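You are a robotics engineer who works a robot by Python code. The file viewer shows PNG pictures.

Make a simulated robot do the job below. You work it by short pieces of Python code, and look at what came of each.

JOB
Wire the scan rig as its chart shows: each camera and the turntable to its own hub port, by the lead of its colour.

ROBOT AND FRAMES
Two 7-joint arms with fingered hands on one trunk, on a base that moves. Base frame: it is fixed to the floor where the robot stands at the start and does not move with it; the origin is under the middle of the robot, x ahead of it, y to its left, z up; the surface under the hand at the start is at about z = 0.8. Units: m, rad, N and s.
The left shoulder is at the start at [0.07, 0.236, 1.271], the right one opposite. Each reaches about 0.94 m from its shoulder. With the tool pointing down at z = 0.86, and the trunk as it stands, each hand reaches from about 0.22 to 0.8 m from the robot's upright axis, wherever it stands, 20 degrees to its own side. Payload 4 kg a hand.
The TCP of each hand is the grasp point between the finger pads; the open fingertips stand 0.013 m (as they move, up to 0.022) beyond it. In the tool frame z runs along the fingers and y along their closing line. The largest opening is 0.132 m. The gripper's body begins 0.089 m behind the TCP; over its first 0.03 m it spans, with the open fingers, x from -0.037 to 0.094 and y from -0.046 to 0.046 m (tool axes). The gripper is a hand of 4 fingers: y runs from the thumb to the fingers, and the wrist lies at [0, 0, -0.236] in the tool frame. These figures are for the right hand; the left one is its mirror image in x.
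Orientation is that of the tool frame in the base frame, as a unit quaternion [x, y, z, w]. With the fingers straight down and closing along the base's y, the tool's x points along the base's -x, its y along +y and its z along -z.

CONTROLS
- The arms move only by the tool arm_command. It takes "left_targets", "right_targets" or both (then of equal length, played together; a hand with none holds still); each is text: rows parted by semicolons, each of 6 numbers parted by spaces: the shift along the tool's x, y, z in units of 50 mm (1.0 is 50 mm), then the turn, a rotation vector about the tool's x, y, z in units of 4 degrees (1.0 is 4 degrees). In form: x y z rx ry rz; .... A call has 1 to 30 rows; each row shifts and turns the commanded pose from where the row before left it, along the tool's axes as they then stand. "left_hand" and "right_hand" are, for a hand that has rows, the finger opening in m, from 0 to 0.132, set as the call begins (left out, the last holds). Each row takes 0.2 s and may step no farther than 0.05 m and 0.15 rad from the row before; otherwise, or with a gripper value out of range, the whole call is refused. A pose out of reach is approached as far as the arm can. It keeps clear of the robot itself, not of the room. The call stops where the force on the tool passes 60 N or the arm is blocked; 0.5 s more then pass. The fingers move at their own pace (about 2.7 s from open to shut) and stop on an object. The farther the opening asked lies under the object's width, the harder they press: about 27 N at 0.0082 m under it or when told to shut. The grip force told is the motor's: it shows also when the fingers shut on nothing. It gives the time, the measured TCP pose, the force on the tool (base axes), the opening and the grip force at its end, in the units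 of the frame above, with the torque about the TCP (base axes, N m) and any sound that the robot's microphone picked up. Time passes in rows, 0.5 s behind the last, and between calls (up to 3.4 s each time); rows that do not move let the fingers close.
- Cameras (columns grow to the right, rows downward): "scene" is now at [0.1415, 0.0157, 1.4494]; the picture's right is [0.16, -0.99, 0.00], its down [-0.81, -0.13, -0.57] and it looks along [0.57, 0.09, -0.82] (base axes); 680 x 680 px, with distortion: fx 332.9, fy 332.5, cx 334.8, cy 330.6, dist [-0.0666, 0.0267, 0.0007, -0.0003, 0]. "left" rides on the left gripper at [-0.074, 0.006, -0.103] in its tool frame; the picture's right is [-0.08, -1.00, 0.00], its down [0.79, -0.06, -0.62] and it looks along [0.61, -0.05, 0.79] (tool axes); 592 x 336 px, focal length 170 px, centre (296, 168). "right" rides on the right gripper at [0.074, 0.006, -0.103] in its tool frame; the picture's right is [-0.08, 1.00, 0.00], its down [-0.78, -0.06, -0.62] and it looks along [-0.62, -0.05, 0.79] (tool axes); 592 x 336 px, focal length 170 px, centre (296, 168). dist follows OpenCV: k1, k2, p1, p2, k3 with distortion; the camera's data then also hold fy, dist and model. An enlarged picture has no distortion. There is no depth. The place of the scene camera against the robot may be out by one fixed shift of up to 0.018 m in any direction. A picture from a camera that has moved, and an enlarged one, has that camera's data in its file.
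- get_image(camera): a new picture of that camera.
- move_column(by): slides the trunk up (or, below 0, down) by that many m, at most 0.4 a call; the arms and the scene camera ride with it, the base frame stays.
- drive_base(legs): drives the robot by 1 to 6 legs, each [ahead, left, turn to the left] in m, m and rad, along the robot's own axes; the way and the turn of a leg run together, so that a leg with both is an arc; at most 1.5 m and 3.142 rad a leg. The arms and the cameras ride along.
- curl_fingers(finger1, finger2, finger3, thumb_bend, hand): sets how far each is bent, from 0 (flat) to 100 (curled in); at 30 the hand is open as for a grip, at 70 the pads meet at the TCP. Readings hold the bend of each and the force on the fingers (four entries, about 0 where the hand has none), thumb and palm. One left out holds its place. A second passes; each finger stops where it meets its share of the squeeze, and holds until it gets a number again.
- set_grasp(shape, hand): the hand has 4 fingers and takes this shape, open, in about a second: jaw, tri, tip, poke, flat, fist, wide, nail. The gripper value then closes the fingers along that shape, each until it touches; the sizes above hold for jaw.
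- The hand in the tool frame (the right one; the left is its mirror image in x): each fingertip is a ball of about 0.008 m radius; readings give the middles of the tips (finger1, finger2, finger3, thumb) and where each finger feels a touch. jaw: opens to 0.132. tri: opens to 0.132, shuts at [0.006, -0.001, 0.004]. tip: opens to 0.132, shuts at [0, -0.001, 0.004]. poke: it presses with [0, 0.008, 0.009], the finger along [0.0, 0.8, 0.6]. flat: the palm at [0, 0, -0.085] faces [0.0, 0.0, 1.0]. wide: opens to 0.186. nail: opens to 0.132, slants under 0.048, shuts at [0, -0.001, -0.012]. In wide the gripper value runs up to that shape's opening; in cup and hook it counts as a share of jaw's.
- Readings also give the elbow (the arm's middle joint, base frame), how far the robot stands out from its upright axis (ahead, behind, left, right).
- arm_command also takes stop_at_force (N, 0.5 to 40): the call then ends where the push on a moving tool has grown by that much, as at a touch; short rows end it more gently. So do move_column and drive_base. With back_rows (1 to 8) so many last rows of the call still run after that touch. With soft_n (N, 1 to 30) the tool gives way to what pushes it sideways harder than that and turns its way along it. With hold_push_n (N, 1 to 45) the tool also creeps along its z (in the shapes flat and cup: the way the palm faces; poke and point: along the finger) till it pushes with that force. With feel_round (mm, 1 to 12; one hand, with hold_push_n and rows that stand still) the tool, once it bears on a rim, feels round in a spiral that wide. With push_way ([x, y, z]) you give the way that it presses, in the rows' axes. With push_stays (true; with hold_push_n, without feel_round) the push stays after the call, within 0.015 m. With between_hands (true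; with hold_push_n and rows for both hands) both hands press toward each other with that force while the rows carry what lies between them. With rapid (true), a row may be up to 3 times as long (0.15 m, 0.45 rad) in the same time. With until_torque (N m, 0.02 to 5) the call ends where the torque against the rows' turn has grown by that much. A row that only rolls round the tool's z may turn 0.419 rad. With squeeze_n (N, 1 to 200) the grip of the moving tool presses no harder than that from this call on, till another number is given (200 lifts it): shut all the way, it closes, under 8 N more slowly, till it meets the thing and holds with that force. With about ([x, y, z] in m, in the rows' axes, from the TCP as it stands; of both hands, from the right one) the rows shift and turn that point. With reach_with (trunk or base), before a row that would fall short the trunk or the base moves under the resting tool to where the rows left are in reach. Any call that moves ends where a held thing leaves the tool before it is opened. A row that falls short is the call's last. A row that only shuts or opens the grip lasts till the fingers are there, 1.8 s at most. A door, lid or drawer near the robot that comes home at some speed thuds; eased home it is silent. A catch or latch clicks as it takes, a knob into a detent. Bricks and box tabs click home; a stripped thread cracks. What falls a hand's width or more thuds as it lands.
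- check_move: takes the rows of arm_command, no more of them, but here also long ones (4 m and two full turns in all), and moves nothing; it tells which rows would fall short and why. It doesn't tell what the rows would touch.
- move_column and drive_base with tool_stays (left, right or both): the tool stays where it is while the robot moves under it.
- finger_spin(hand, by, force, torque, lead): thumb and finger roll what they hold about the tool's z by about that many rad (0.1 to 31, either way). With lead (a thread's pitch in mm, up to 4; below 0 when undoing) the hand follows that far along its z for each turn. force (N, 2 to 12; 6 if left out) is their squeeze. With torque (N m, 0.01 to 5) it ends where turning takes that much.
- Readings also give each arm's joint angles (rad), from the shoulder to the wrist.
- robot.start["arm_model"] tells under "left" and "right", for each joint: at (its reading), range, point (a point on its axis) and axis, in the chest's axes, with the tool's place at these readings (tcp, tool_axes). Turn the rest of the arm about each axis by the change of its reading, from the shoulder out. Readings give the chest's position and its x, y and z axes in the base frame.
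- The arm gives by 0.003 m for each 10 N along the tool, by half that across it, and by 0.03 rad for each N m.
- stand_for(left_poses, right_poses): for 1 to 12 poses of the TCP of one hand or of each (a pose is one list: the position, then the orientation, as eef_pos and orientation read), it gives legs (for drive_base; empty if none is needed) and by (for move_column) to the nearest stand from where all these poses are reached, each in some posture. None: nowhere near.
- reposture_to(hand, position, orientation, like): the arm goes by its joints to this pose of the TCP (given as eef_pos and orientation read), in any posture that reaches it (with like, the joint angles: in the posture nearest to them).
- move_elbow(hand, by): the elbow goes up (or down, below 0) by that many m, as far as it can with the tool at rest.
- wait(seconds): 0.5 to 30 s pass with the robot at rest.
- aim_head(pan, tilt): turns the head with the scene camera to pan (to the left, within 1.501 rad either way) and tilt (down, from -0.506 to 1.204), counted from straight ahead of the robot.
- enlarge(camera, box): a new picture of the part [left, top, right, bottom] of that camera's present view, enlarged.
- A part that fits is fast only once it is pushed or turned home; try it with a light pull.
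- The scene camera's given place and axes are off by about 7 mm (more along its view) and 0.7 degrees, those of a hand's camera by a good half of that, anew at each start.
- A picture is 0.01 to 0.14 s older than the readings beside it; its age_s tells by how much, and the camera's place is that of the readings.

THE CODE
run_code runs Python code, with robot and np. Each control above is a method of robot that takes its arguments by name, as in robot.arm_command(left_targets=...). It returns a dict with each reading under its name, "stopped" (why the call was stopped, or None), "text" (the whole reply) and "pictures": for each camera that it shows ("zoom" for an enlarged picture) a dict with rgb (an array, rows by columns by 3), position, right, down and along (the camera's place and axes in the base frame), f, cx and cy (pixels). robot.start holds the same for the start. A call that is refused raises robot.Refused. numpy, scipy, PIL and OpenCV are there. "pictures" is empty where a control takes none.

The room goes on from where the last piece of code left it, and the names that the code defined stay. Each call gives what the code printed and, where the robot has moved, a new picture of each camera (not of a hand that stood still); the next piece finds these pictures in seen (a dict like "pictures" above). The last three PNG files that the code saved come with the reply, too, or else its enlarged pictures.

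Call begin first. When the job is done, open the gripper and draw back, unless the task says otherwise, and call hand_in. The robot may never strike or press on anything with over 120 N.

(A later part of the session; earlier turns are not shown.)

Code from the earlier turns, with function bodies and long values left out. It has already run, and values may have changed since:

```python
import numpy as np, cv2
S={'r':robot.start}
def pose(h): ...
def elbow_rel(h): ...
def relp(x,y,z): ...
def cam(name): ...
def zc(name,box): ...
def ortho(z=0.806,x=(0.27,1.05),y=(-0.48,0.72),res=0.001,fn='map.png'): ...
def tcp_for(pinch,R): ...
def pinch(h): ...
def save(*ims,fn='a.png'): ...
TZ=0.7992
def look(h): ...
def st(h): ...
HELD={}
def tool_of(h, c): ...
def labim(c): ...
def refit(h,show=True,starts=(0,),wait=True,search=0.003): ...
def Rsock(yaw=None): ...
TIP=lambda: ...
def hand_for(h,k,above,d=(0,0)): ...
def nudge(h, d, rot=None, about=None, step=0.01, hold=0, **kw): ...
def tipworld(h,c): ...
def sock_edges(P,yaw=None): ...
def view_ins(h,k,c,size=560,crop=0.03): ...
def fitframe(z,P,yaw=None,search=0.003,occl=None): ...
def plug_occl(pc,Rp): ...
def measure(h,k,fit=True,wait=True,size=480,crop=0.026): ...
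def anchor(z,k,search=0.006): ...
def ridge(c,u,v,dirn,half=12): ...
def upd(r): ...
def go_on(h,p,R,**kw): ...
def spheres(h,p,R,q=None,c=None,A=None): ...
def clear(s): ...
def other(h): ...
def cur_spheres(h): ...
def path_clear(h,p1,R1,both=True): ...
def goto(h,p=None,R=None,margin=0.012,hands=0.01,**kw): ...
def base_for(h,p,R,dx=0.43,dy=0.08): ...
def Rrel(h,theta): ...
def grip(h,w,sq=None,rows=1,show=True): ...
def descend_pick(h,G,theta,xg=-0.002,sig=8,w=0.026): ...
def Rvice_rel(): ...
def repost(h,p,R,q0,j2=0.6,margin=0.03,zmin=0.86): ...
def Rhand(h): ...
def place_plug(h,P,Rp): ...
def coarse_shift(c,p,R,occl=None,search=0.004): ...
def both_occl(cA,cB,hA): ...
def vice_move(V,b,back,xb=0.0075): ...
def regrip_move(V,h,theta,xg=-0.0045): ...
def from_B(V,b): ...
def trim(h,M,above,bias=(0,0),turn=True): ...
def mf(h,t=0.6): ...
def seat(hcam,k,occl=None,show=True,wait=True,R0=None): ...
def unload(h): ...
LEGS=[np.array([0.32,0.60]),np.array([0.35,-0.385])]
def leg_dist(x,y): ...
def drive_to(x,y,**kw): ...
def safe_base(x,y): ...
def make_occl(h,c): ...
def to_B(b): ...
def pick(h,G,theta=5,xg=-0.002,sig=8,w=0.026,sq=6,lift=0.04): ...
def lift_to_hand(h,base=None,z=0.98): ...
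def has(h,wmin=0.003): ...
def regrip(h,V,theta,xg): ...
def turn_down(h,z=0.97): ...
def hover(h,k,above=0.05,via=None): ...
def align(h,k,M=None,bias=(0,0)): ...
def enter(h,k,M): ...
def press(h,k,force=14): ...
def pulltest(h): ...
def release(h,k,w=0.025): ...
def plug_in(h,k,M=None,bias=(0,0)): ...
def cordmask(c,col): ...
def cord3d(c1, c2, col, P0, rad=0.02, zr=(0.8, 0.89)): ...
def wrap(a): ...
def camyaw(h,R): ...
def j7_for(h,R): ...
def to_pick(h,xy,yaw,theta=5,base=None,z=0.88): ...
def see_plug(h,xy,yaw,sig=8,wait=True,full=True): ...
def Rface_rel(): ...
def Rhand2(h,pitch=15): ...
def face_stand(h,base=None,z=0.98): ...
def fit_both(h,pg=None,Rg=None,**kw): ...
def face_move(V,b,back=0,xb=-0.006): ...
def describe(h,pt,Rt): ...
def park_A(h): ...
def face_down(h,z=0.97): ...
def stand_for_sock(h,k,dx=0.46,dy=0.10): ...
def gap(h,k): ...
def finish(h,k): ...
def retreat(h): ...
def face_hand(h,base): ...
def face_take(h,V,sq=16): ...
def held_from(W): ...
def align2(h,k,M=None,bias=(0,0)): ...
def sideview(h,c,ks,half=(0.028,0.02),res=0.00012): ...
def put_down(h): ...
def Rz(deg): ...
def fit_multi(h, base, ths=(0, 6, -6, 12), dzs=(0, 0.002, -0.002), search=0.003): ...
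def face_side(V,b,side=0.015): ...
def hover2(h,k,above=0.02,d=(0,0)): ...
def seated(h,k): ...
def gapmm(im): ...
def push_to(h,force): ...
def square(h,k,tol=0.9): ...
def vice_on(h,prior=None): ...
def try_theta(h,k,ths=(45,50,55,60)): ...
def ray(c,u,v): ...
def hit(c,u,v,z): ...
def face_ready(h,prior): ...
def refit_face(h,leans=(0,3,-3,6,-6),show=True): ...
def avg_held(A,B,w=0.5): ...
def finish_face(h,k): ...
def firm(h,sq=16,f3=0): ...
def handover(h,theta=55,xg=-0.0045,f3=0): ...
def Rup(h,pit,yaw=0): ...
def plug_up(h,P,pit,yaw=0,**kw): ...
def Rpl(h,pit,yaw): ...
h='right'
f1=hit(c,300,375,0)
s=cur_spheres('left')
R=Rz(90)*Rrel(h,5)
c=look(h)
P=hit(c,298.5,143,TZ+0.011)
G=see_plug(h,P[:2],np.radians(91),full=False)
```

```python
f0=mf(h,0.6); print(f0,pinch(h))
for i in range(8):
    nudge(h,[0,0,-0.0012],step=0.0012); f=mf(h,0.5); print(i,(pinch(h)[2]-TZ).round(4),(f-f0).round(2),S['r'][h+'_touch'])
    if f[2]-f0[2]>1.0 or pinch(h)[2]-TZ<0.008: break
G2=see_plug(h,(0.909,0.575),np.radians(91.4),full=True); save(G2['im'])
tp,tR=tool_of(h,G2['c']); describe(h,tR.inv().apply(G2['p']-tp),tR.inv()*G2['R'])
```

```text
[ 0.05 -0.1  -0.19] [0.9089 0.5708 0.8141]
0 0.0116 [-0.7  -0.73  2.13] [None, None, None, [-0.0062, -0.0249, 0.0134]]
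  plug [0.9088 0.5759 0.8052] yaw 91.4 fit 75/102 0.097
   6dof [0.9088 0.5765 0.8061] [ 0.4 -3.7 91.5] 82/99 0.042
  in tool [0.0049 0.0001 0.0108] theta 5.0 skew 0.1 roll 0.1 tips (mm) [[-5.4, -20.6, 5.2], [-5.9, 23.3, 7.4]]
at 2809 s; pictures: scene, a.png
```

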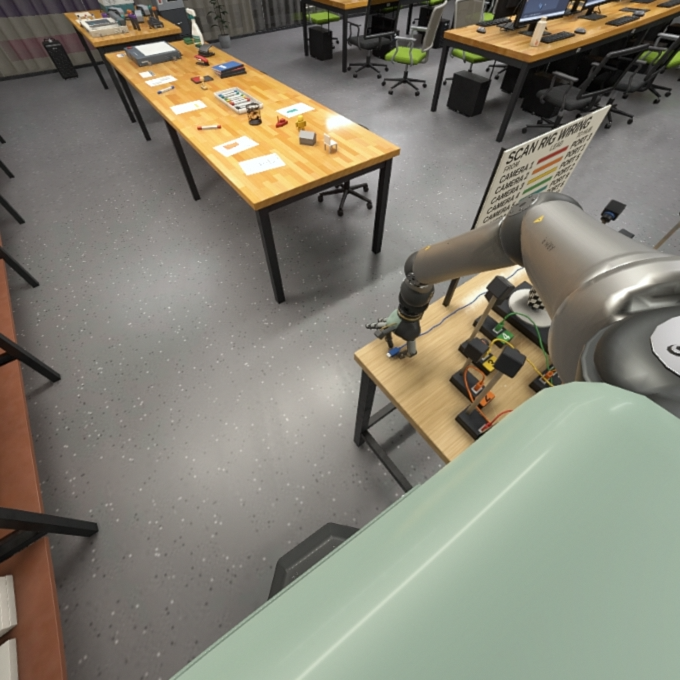

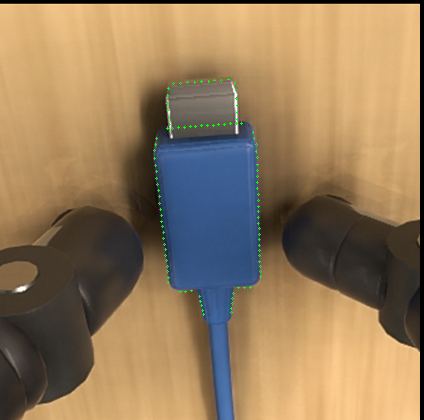

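```python
nudge(h,[0,0,0.0005]); print(mf(h,0.5),pinch(h)[2]-TZ)
G2=see_plug(h,(0.909,0.576),np.radians(91.4),full=False); tp,tR=tool_of(h,G2['c']); HELD[h]=(tR.inv().apply(G2['p']-tp),tR.inv()*G2['R']); describe(h,*HELD[h])
grip(h,0.0,sq=6,rows=4,show=False); r=grip(h,0.0,sq=6,rows=1)
nudge(h,[0,0,0.03],step=0.005)
HELD[h]=(HELD[h][0]*[1,0,1],HELD[h][1]); F=refit(h,starts=(0,8,-8)); st(h)
```

```text
[-0.49 -1.24  2.17] 0.011617858178175955
  plug [0.9088 0.5759 0.8052] yaw 91.4 fit 73/102 0.091
  in tool [0.0048 0.     0.0108] theta 5.0 skew 0.1 roll 0.1 tips (mm) [[-5.3, -20.7, 5.2], [-5.8, 23.2, 7.4]]
  grip right t 2812.4 w 0.0139 g 5.7 tips [0.0004, 0.015, 0.0052] [0.0001, -0.0163, 0.0026] ff [0.0, 5.7, 0.0, 0.1, 7.1, 0.0] F [-0.1, 0.1, 1.1]
   start 0 0.81 0.046  in tool [ 0.0051 -0.0001  0.0107] theta 2.8 skew 0.1 roll 1.3 tips (mm) [[-4.9, -15.0, 5.6], [-5.7, 15.4, 7.1]]
   start 8 0.82 0.045  in tool [ 0.0051 -0.0001  0.0107] theta 2.8 skew 0.1 roll 1.3 tips (mm) [[-4.9, -15.0, 5.6], [-5.6, 15.4, 7.1]]
   start -8 0.82 0.048  in tool [ 0.0051 -0.0001  0.0107] theta 2.8 skew 0.1 roll 1.3 tips (mm) [[-4.9, -15.0, 5.6], [-5.7, 15.4, 7.1]]
  fit 61/74 0.045  in tool [ 0.0051 -0.0001  0.0107] theta 2.8 skew 0.1 roll 1.3 tips (mm) [[-4.9, -15.0, 5.6], [-5.6, 15.4, 7.1]]
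  pinch [0.9078 0.5716 0.8397] tips [0.0004, 0.015, 0.0052] [-0.0002, -0.0154, 0.003] ff [0.1, 5.6, 0.0, 0.0, 5.8, 0.1] F [0.0, 0.1, -0.6] touch [None, [0.0005, 0.0087, 0.0049], None, [0.001, -0.0094, 0.004]]
at 2815 s; pictures: scene, right, a.png
```

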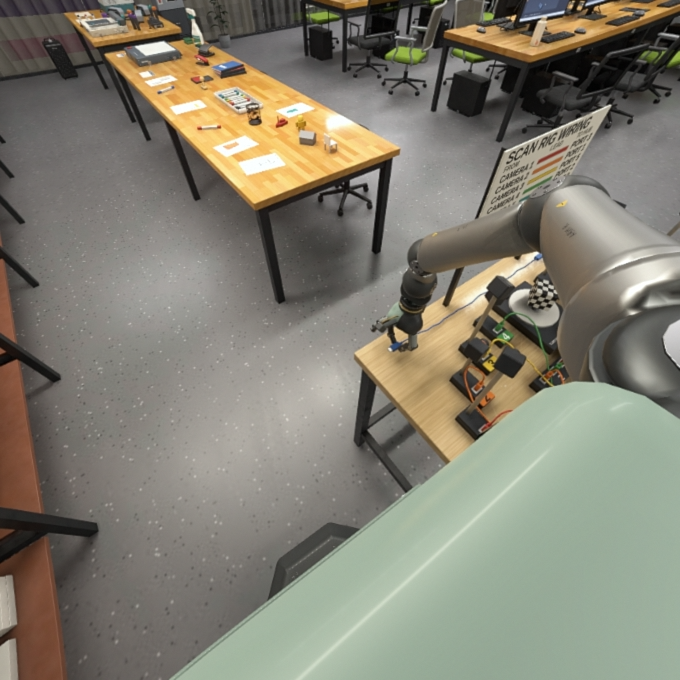

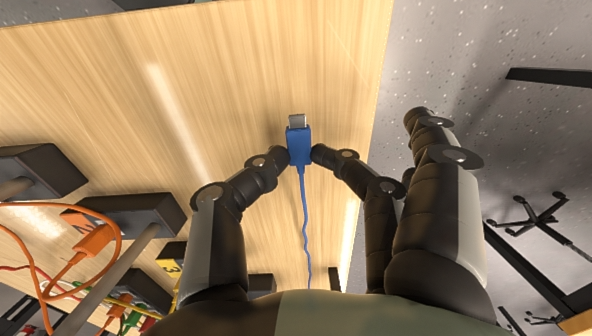

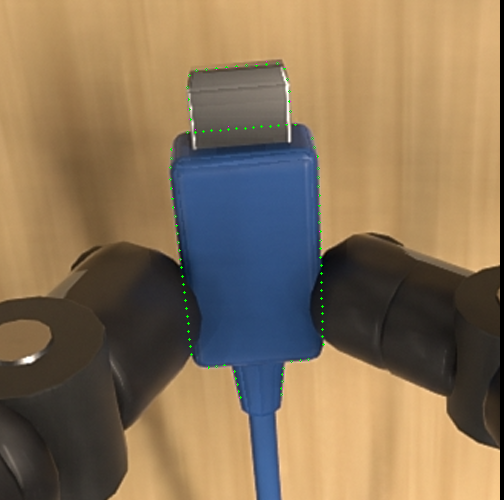

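```python
HP=held_from(F)
r=goto(h,*place_plug(h,[0.908,0.66,0.89],Rz(90)),step=0.01,stop_at_force=3); print(r['stopped'])
F=refit(h,search=0.002,show=False); i1=F['im']
plug_up(h,[0.908,0.80,0.98],15,step=0.01,stop_at_force=3)
F=refit(h,search=0.002,show=False); save(i1,F['im']); upd(robot.aim_head(pan=-0.75,tilt=0.95))
```

```text
None
  fit 66/78 0.025  in tool [ 0.0051 -0.0002  0.0109] theta 5.0 skew 0.1 roll 1.3 tips (mm) [[-5.2, -15.0, 5.7], [-6.0, 15.4, 7.1]]
  at [0.91 0.8  0.98] ff 5.6 5.7 F [0.6, -0.4, -0.3] [ 1.39  1.07 -1.9   1.8  -0.87  0.06  2.25]
  fit 60/78 0.034  in tool [ 0.0053 -0.0001  0.0105] theta 4.6 skew 0.0 roll 1.1 tips (mm) [[-5.3, -15.0, 5.2], [-6.1, 15.4, 6.7]]
at 2831 s; pictures: scene, right, a.png
```

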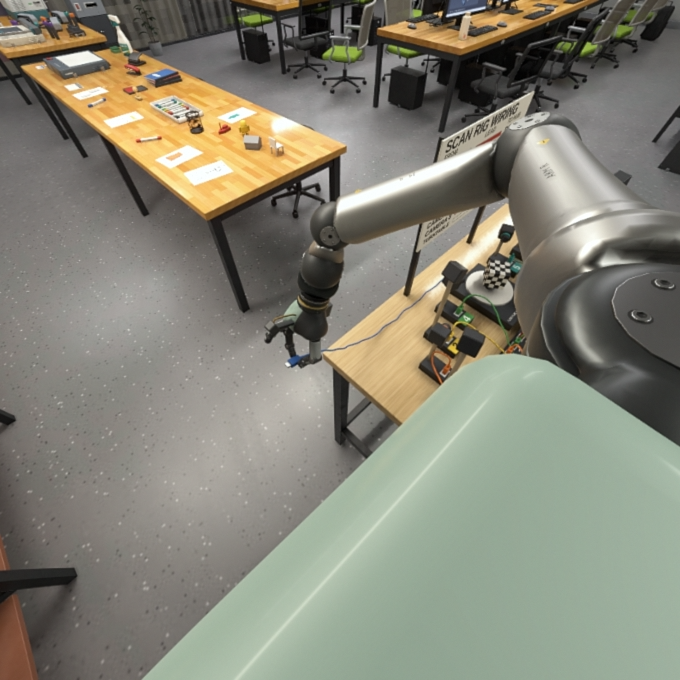

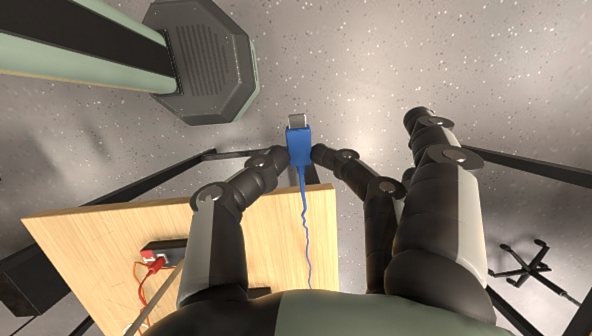

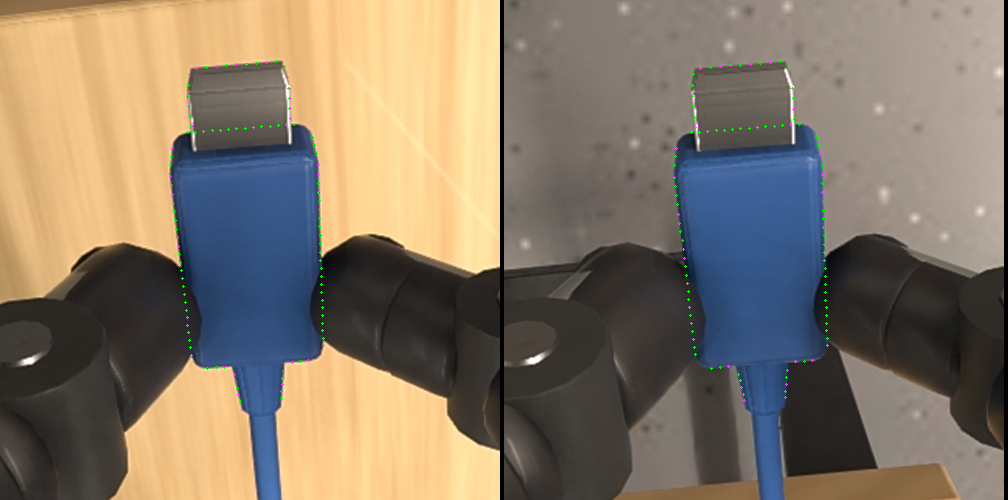

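```python
plug_up(h,[0.912,1.03,0.98],0,step=0.01,stop_at_force=3)
a=zc('scene',[250,200,520,420])['rgb']; F=refit(h,search=0.002,show=False); save(a,F['im']); try_theta(h,'c6',(45,50,55,60))
```

```text
at [0.91 1.03 0.98] ff 5.5 5.6 F [-0.6, -0.1, 0.5] [ 1.4   0.35 -1.86  1.69 -1.15 -0.19  2.88]
  fit 61/80 0.041  in tool [ 0.0053 -0.0002  0.0106] theta 4.2 skew 0.0 roll 1.2 tips (mm) [[-5.4, -15.1, 5.8], [-6.0, 17.1, 5.5]]
45 [(0.006, 'head7', 6), (0.018, 'head7', 6), (0.037, 'post7', 6)]
     [[0.736, -0.041, 0.841, 0.011], [0.769, -0.04, 0.873, 0.011], [0.737, -0.191, 0.878, 0.012], [0.634, -0.139, 0.871, 0.022]] (np.float64(0.07), np.float64(-0.01))
50 [(0.004, 'head7', 6), (0.016, 'head7', 6), (0.034, 'head7', 7)]
     [[0.736, -0.041, 0.843, 0.011], [0.771, -0.039, 0.873, 0.011], [0.739, -0.191, 0.88, 0.012], [0.636, -0.139, 0.883, 0.022]] (np.float64(0.08), np.float64(-0.01))
55 [(0.002, 'head7', 6), (0.013, 'head7', 6), (0.029, 'head7', 7)]
     [[0.735, -0.041, 0.846, 0.011], [0.773, -0.039, 0.872, 0.011], [0.742, -0.19, 0.883, 0.012], [0.64, -0.139, 0.894, 0.022]] (np.float64(0.1), np.float64(-0.01))
60 [(0.001, 'head7', 6), (0.011, 'head7', 6), (0.024, 'head7', 7)]
     [[0.735, -0.041, 0.848, 0.011], [0.775, -0.039, 0.871, 0.011], [0.746, -0.19, 0.885, 0.012], [0.645, -0.139, 0.905, 0.022]] (np.float64(0.12), np.float64(-0.01))
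at 2844 s; pictures: scene, right, a.png
```

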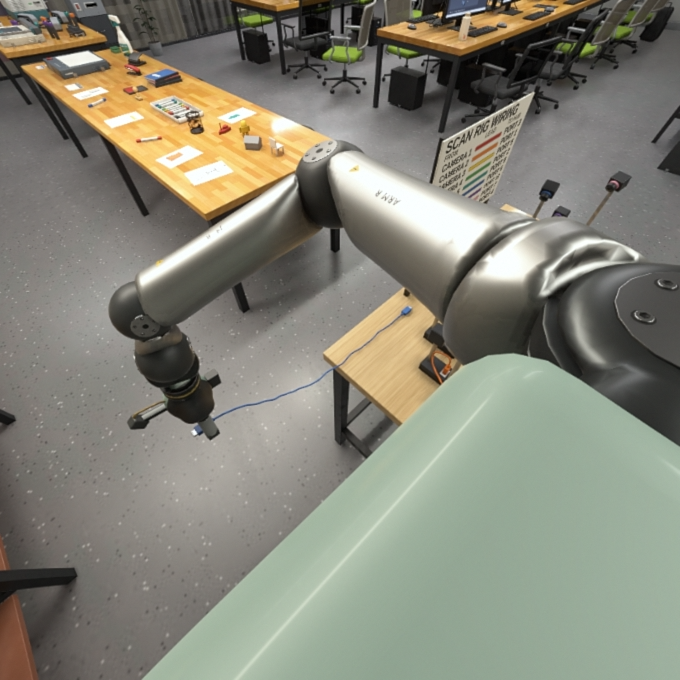

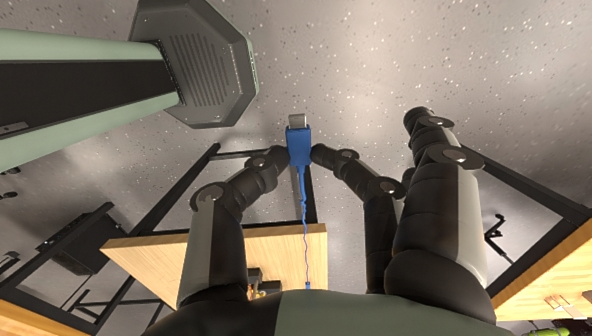

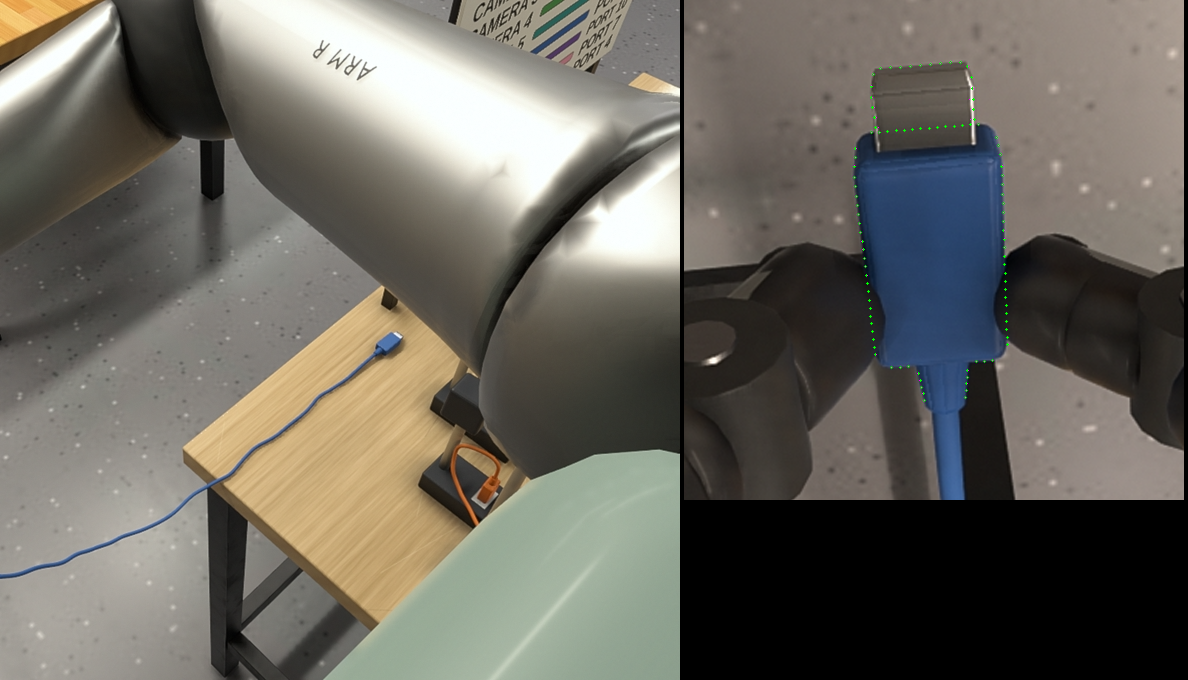

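```python
upd(robot.aim_head(pan=-0.3,tilt=0.95))
V=handover(h,theta=50); print(np.round(S['r'][h+'_joint angles'],2))
```

```text
108 -7 -0.002 [66, 53] [-0.6 -0.8  0. ]  in tool [ 0.0055 -0.0003  0.01  ] theta 2.8 skew 0.1 roll 0.4 tips (mm) [[-5.0, -14.1, 5.0], [-6.1, 17.0, 5.2]]
    104 0 0 [68, 53] [-0.9 -1.4 -0.7]  in tool [ 0.0053 -0.0003  0.0104] theta 4.2 skew 0.1 roll 0.6 tips (mm) [[-4.9, -14.1, 5.3], [-6.0, 17.0, 5.4]]
    104 0 -0.002 [68, 53] [-0.9 -1.4 -0.7]  in tool [ 0.0053 -0.0003  0.0104] theta 4.2 skew 0.1 roll 0.7 tips (mm) [[-4.9, -14.1, 5.3], [-6.0, 17.0, 5.4]]
    104 0 0.002 [68, 53] [-0.9 -1.4 -0.7]  in tool [ 0.0053 -0.0003  0.0104] theta 4.2 skew 0.1 roll 0.7 tips (mm) [[-4.9, -14.1, 5.3], [-6.0, 17.0, 5.4]]
  shift [-0.2  1.6 -5.7]
  fit 74/78 0.031  in tool [0.002  0.0004 0.0055] theta 50.2 skew -1.1 roll 1.4 tips (mm) [[-2.0, -14.4, -0.4], [-1.7, 16.2, -1.0]]
  two views 125 [78, 57] 0.039 offset [-0.7 -1.8  1.3]  in tool [0.002  0.0004 0.0055] theta 49.8 skew -1.0 roll 0.6 tips (mm) [[-1.9, -14.3, -0.5], [-1.7, 16.3, -0.7]]
  bends [26.0, 66.0, 25.0, 66.0]
  two views 122 [75, 55] 0.04 offset [-0.7 -2.   1.4]  in tool [0.002  0.0005 0.0051] theta 49.7 skew -1.3 roll 0.8 tips (mm) [[-1.6, -13.5, -1.7], [-2.7, 15.6, 0.2]]
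  idle [1.0, 66.0, 2.0, 66.0] [0.1, 14.3, 0.0, 0.1, 14.4, 0.1] [[0.0229, 0.1026, -0.0117], [-0.0003, 0.014, 0.0053], [-0.0234, 0.102, -0.0119], [0.0004, -0.015, 0.0025]]
[ 1.07  0.8  -1.76  1.67 -0.41  0.27  2.32]
at 2878 s; pictures: scene, right, left, b.png, a.png
```

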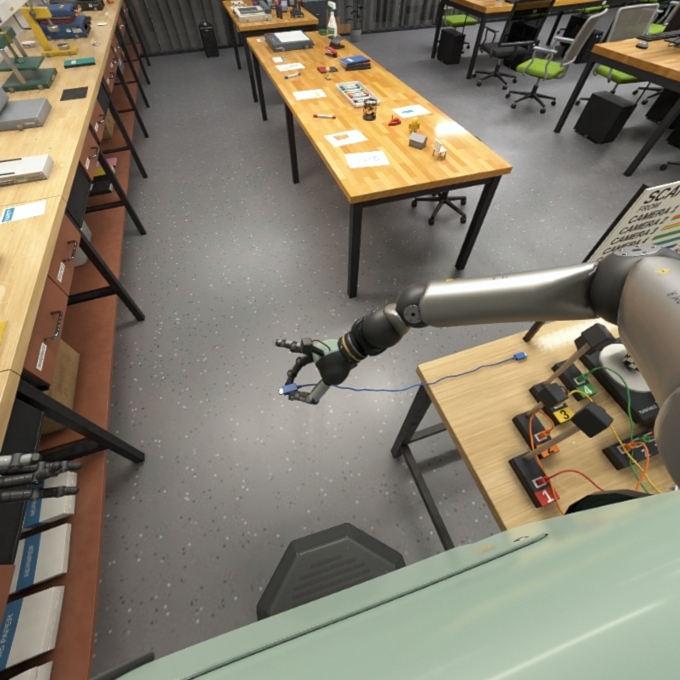

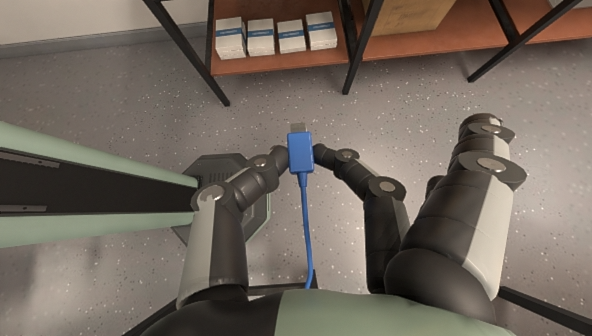

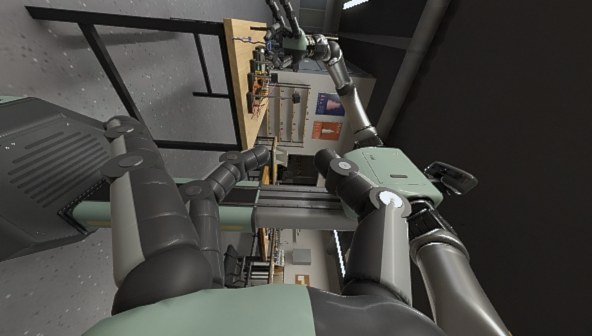

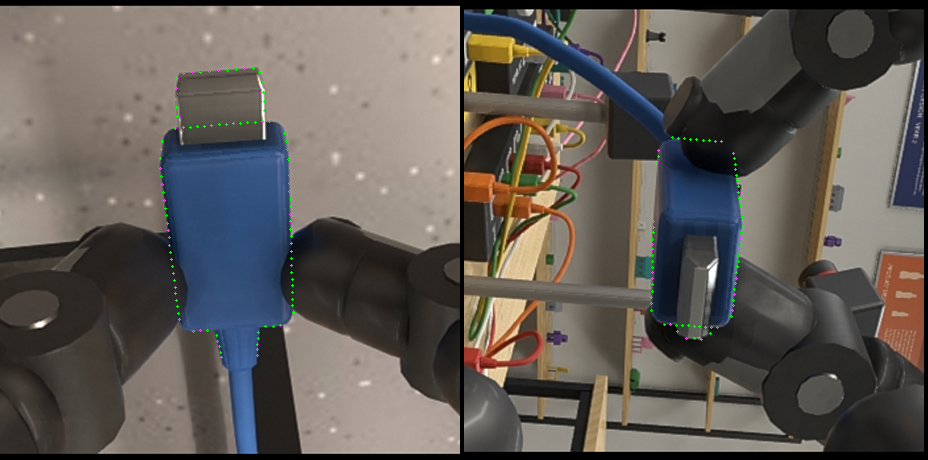

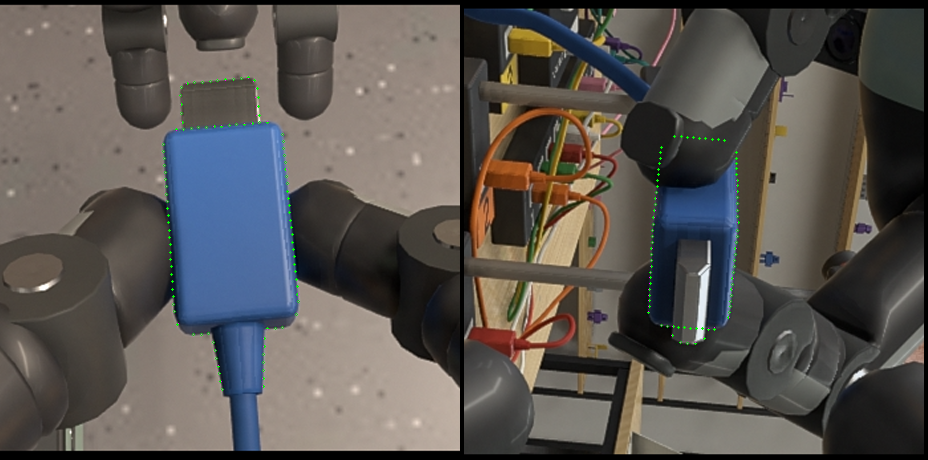

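```python
HBL=HELD[h]
goto('left',relp(0.40,0.32,1.20))
s=cur_spheres('left'); print('left arm reaches y',(s[:,1]+s[:,3]).max().round(3),'lowest',(s[:,2]-s[:,3]).min().round(3))
drive_to(0.43,1.22,tool_stays='right')
upd(robot.aim_head(pan=-0.75,tilt=0.9))
plug_up(h,[0.908,0.99,1.15],5,step=0.015); plug_up(h,[0.908,0.93,1.32],15,-5,step=0.015); plug_up(h,[0.908,0.84,1.43],25,-15,step=0.012)
a=zc('scene',[230,200,530,450])['rgb']; save(a)
```

```text
left arm reaches y 1.698 lowest 1.087
base [0.4304, 1.2169, -0.003] None
  at [0.91 0.99 1.15] ff 14.1 14.3 F [0.8, -0.6, 0.2] [ 1.38  1.31 -1.68  1.82 -0.74  0.69  2.26]
  at [0.91 0.93 1.32] ff 14.1 14.1 F [0.5, 0.2, 0.3] [ 1.52  1.5  -1.45  1.82 -0.9   0.98  2.38]
  at [0.91 0.84 1.43] ff 14.2 14.2 F [-0.1, 0.3, -0.8] [ 1.58  1.64 -1.32  1.69 -0.92  1.17  2.53]
at 2901 s; pictures: scene, right, left, a.png
```

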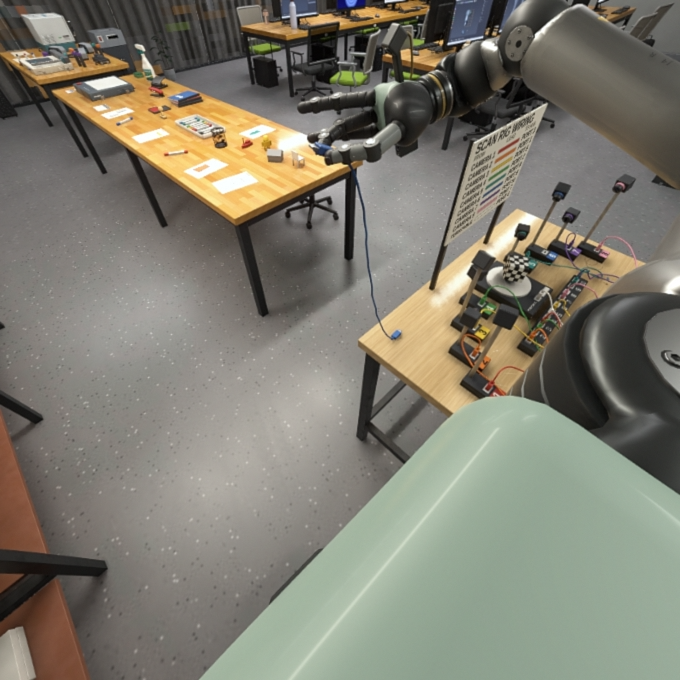

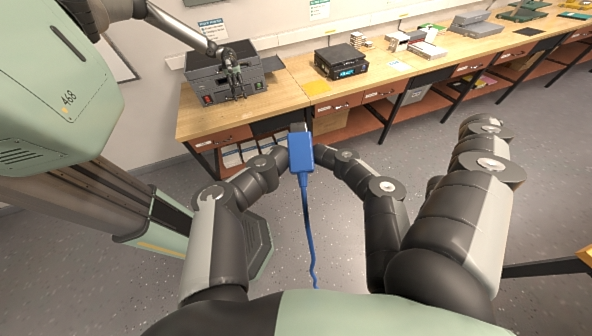

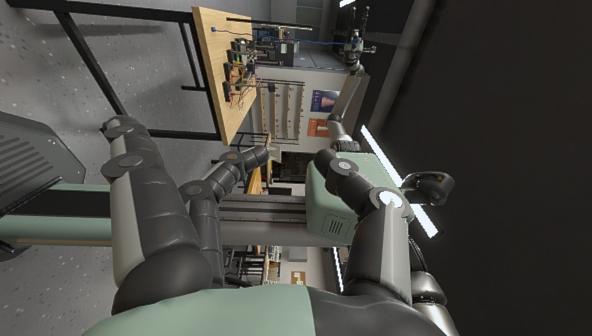

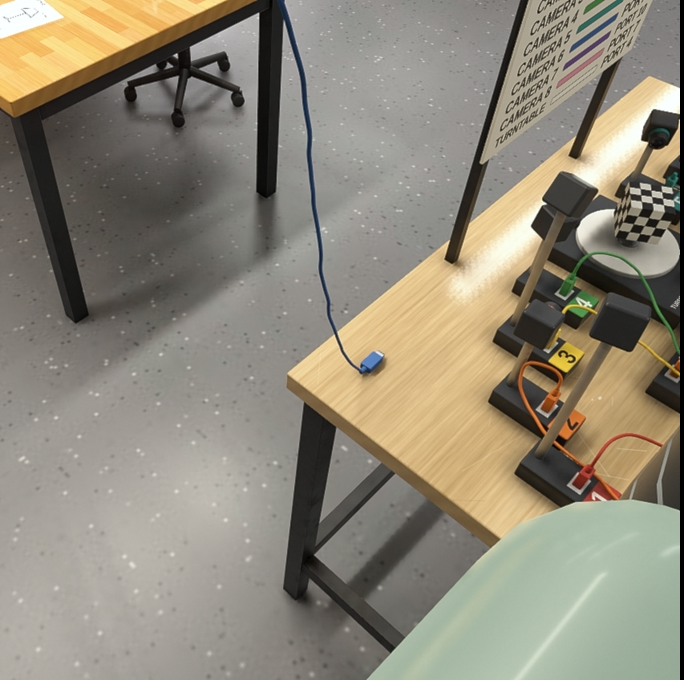

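```python
c=cam('scene'); print(hit(c,395,334,TZ+0.006))
drive_to(0.43,1.055); p,R=pose(h); print(p)
plug_up(h,[0.908,0.64,1.50],28,-22,step=0.01); plug_up(h,[0.908,0.64,1.575],28,-25,step=0.006); upd(robot.wait(seconds=3))
a=zc('scene',[230,200,480,450])['rgb']; b_=zc('left',[170,0,380,120])['rgb']; save(a,b_)
```

```text
[0.903  0.5756 0.8052]
base [0.4288, 1.0592, 0.003] None
[0.9072 0.6745 1.4289]
  at [0.91 0.64 1.5 ] ff 14.2 14.1 F [0.6, 0.2, 0.0] [ 1.63  1.67 -1.18  1.61 -1.01  1.17  2.62]
  at [0.91 0.64 1.58] ff 14.2 14.2 F [0.6, -0.2, -0.3] [ 1.71  1.57 -0.98  1.51 -1.28  1.08  2.62]
at 2917 s; pictures: scene, right, left, a.png
```

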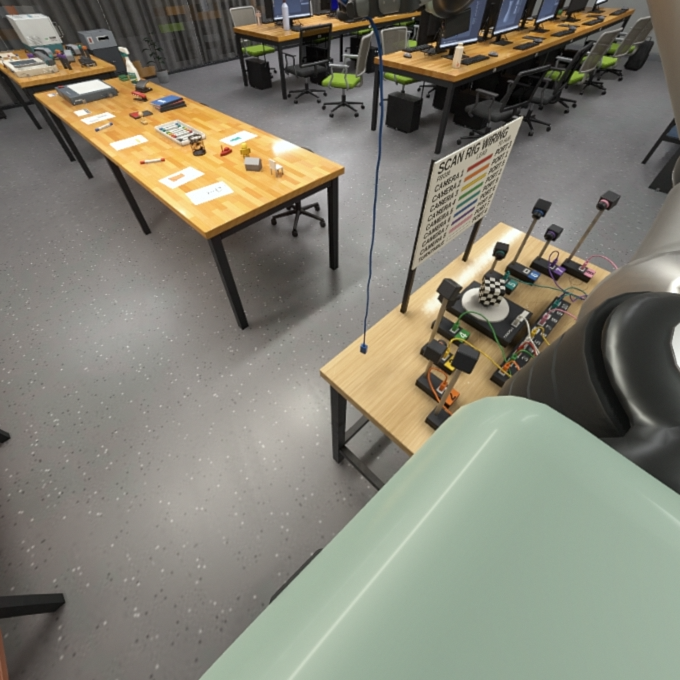

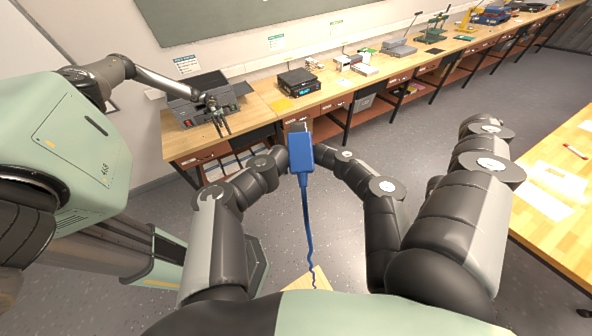

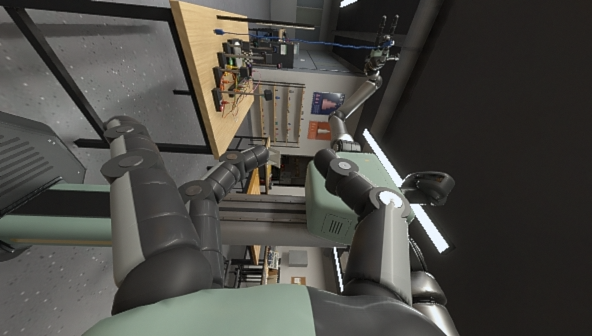

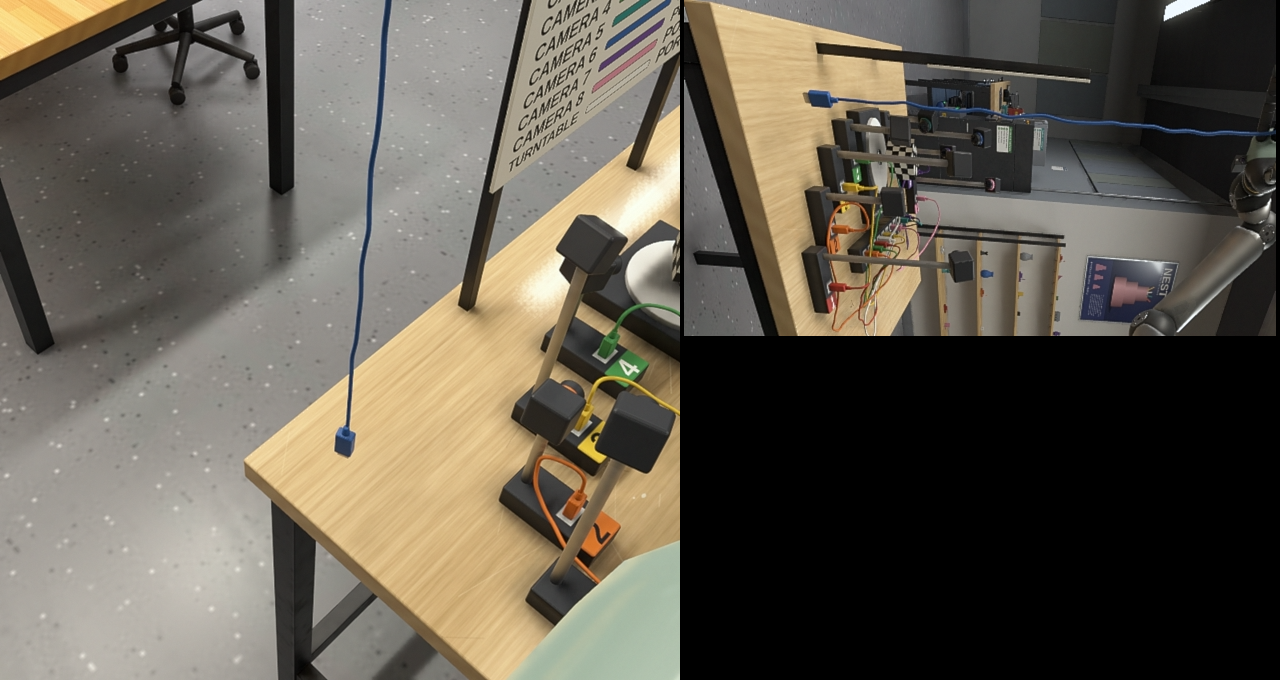

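```python
cs=cam('scene'); cl=cam('left')
def tri(cs_,uvs):
    A=np.zeros((3,3));b=np.zeros(3)
    for c_,uv in zip(cs_,uvs):
        d=ray(c_,*uv); d=d/np.linalg.norm(d); M_=np.eye(3)-np.outer(d,d); A+=M_; b+=M_@c_['position']
    return np.linalg.solve(A,b)
print('free plug',tri([cs,cl],[(363.5,349.5),(218,32)]).round(3))
drive_to(0.43,1.20,stop_at_force=10); drive_to(-0.13,1.20,stop_at_force=10); upd(robot.wait(seconds=1)); a=cam('scene')['rgb']
drive_to(-0.13,0.80,stop_at_force=10); upd(robot.aim_head(pan=-0.5,tilt=0.95)); upd(robot.wait(seconds=2)); print(pose(h)[0]); save(a)
```

```text
free plug [0.9   0.569 0.876]
base [0.4314, 1.2031, -0.0] None
base [-0.1255, 1.1995, -0.003] None
base [-0.1309, 0.7991, 0.002] None
[0.346  0.3745 1.5732]
at 2950 s; pictures: scene, right, left, a.png
```

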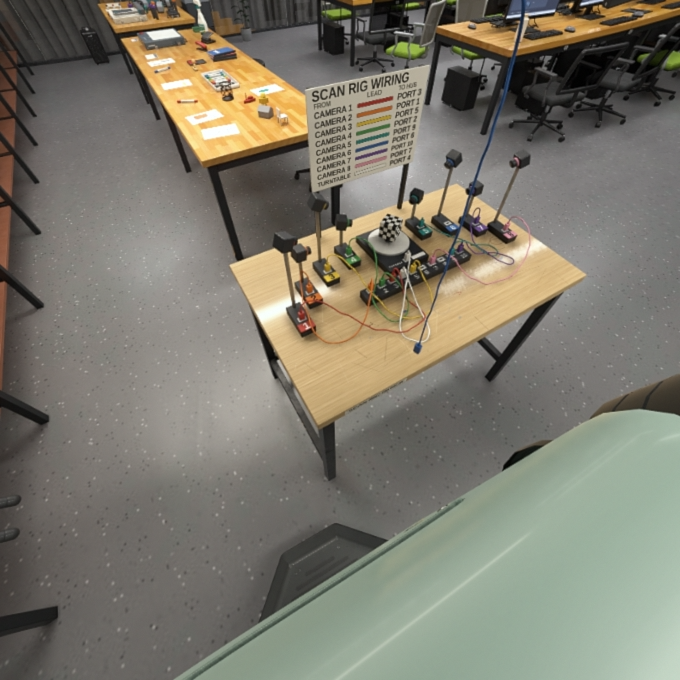

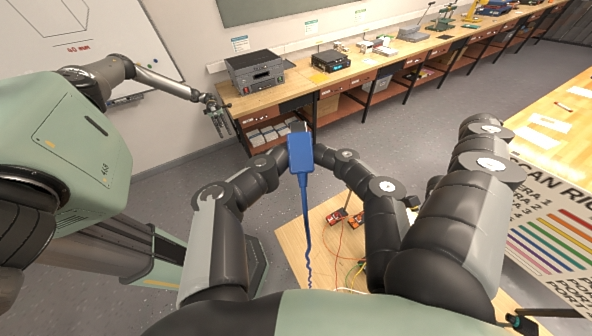

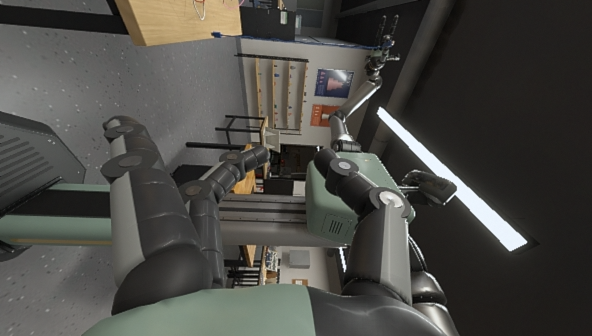

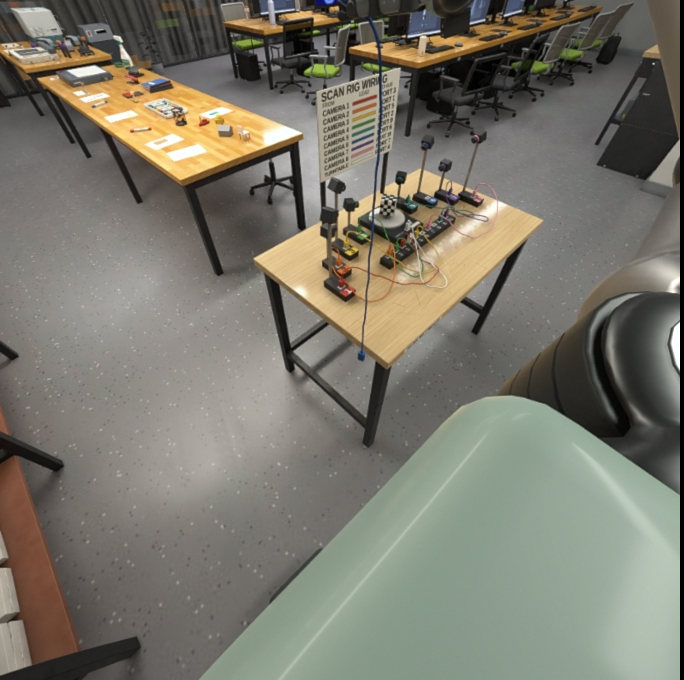

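```python
drive_to(-0.13,0.21,stop_at_force=10); drive_to(-0.095,0.21,stop_at_force=10); upd(robot.aim_head(pan=-0.5,tilt=0.95)); upd(robot.wait(seconds=3)); print(pose(h)[0])
ortho(x=(0.2,0.9),y=(-0.5,0.45));
```

```text
base [-0.1344, 0.2172, -0.007] None
base [-0.0909, 0.2147, 0.01] None
[ 0.3899 -0.2097  1.5754]
at 2971 s; pictures: scene, right, left, map.png
```

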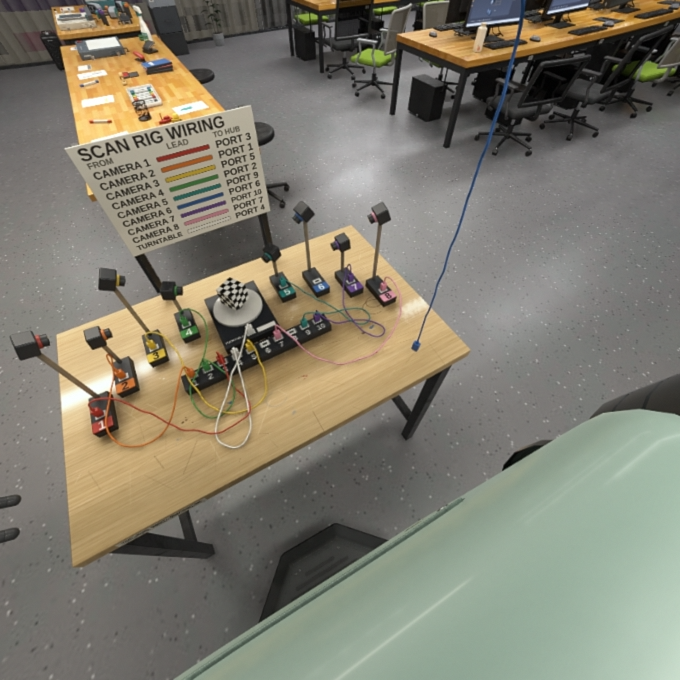

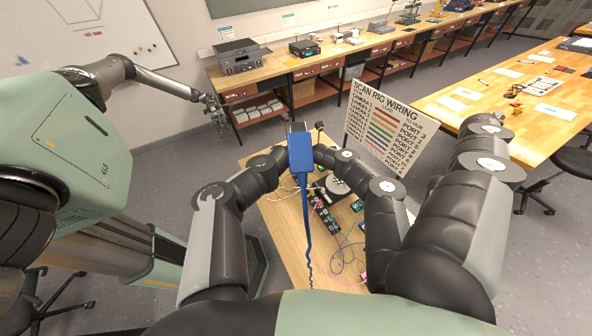

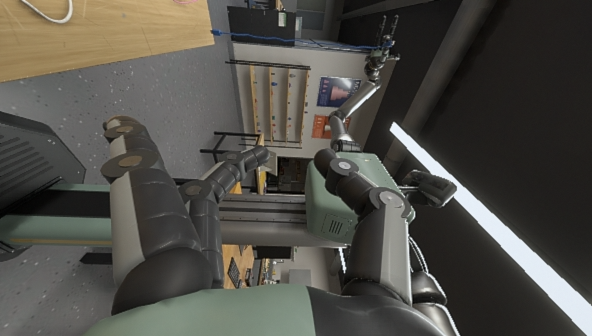

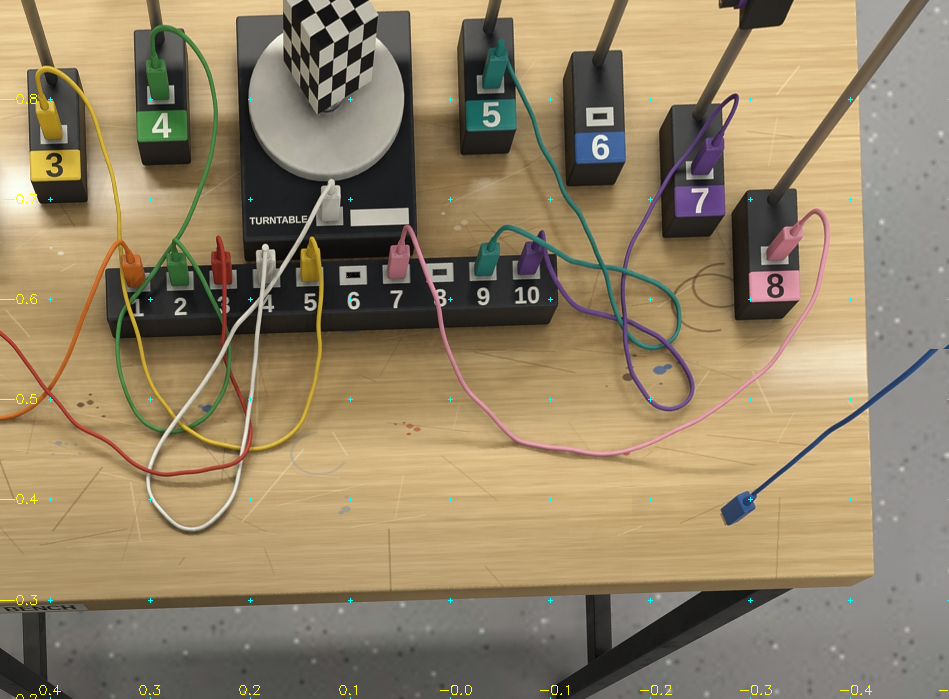

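```python
plug_up(h,[0.40,-0.20,1.53],28,-14,step=0.006); plug_up(h,[0.40,-0.16,1.485],26,-8,step=0.005); plug_up(h,[0.40,-0.06,1.44],24,-5,step=0.008)
a=zc('scene',[320,250,480,410])['rgb']
drive_to(-0.09,0.29,stop_at_force=10); p,R=pose(h); plug_up(h,[0.40,p[1]+0.05,1.33],18,-3,step=0.01)
b_=zc('scene',[300,250,480,430])['rgb']; save(a,b_); print(pose(h)[0])
```

```text
at [ 0.4  -0.2   1.53] ff 14.2 14.1 F [-0.2, -0.8, -0.6] [ 2.31  1.43 -1.81  1.32 -1.48  1.28  2.18]
  at [ 0.4  -0.16  1.48] ff 14.2 14.3 F [0.7, 0.0, 0.0] [ 2.38  1.43 -2.02  1.46 -1.25  1.32  2.27]
  at [ 0.4  -0.06  1.44] ff 14.2 14.2 F [-0.3, -0.5, 0.2] [ 2.14  1.51 -1.9   1.82 -0.69  1.11  2.75]
base [-0.0886, 0.2861, 0.001] None
  at [0.4  0.06 1.33] ff 14.1 14.2 F [0.6, -0.7, -0.1] [ 1.94  1.44 -1.96  1.9  -0.6   0.95  2.62]
[0.3992 0.0508 1.3297]
at 2994 s; pictures: scene, right, left, a.png
```

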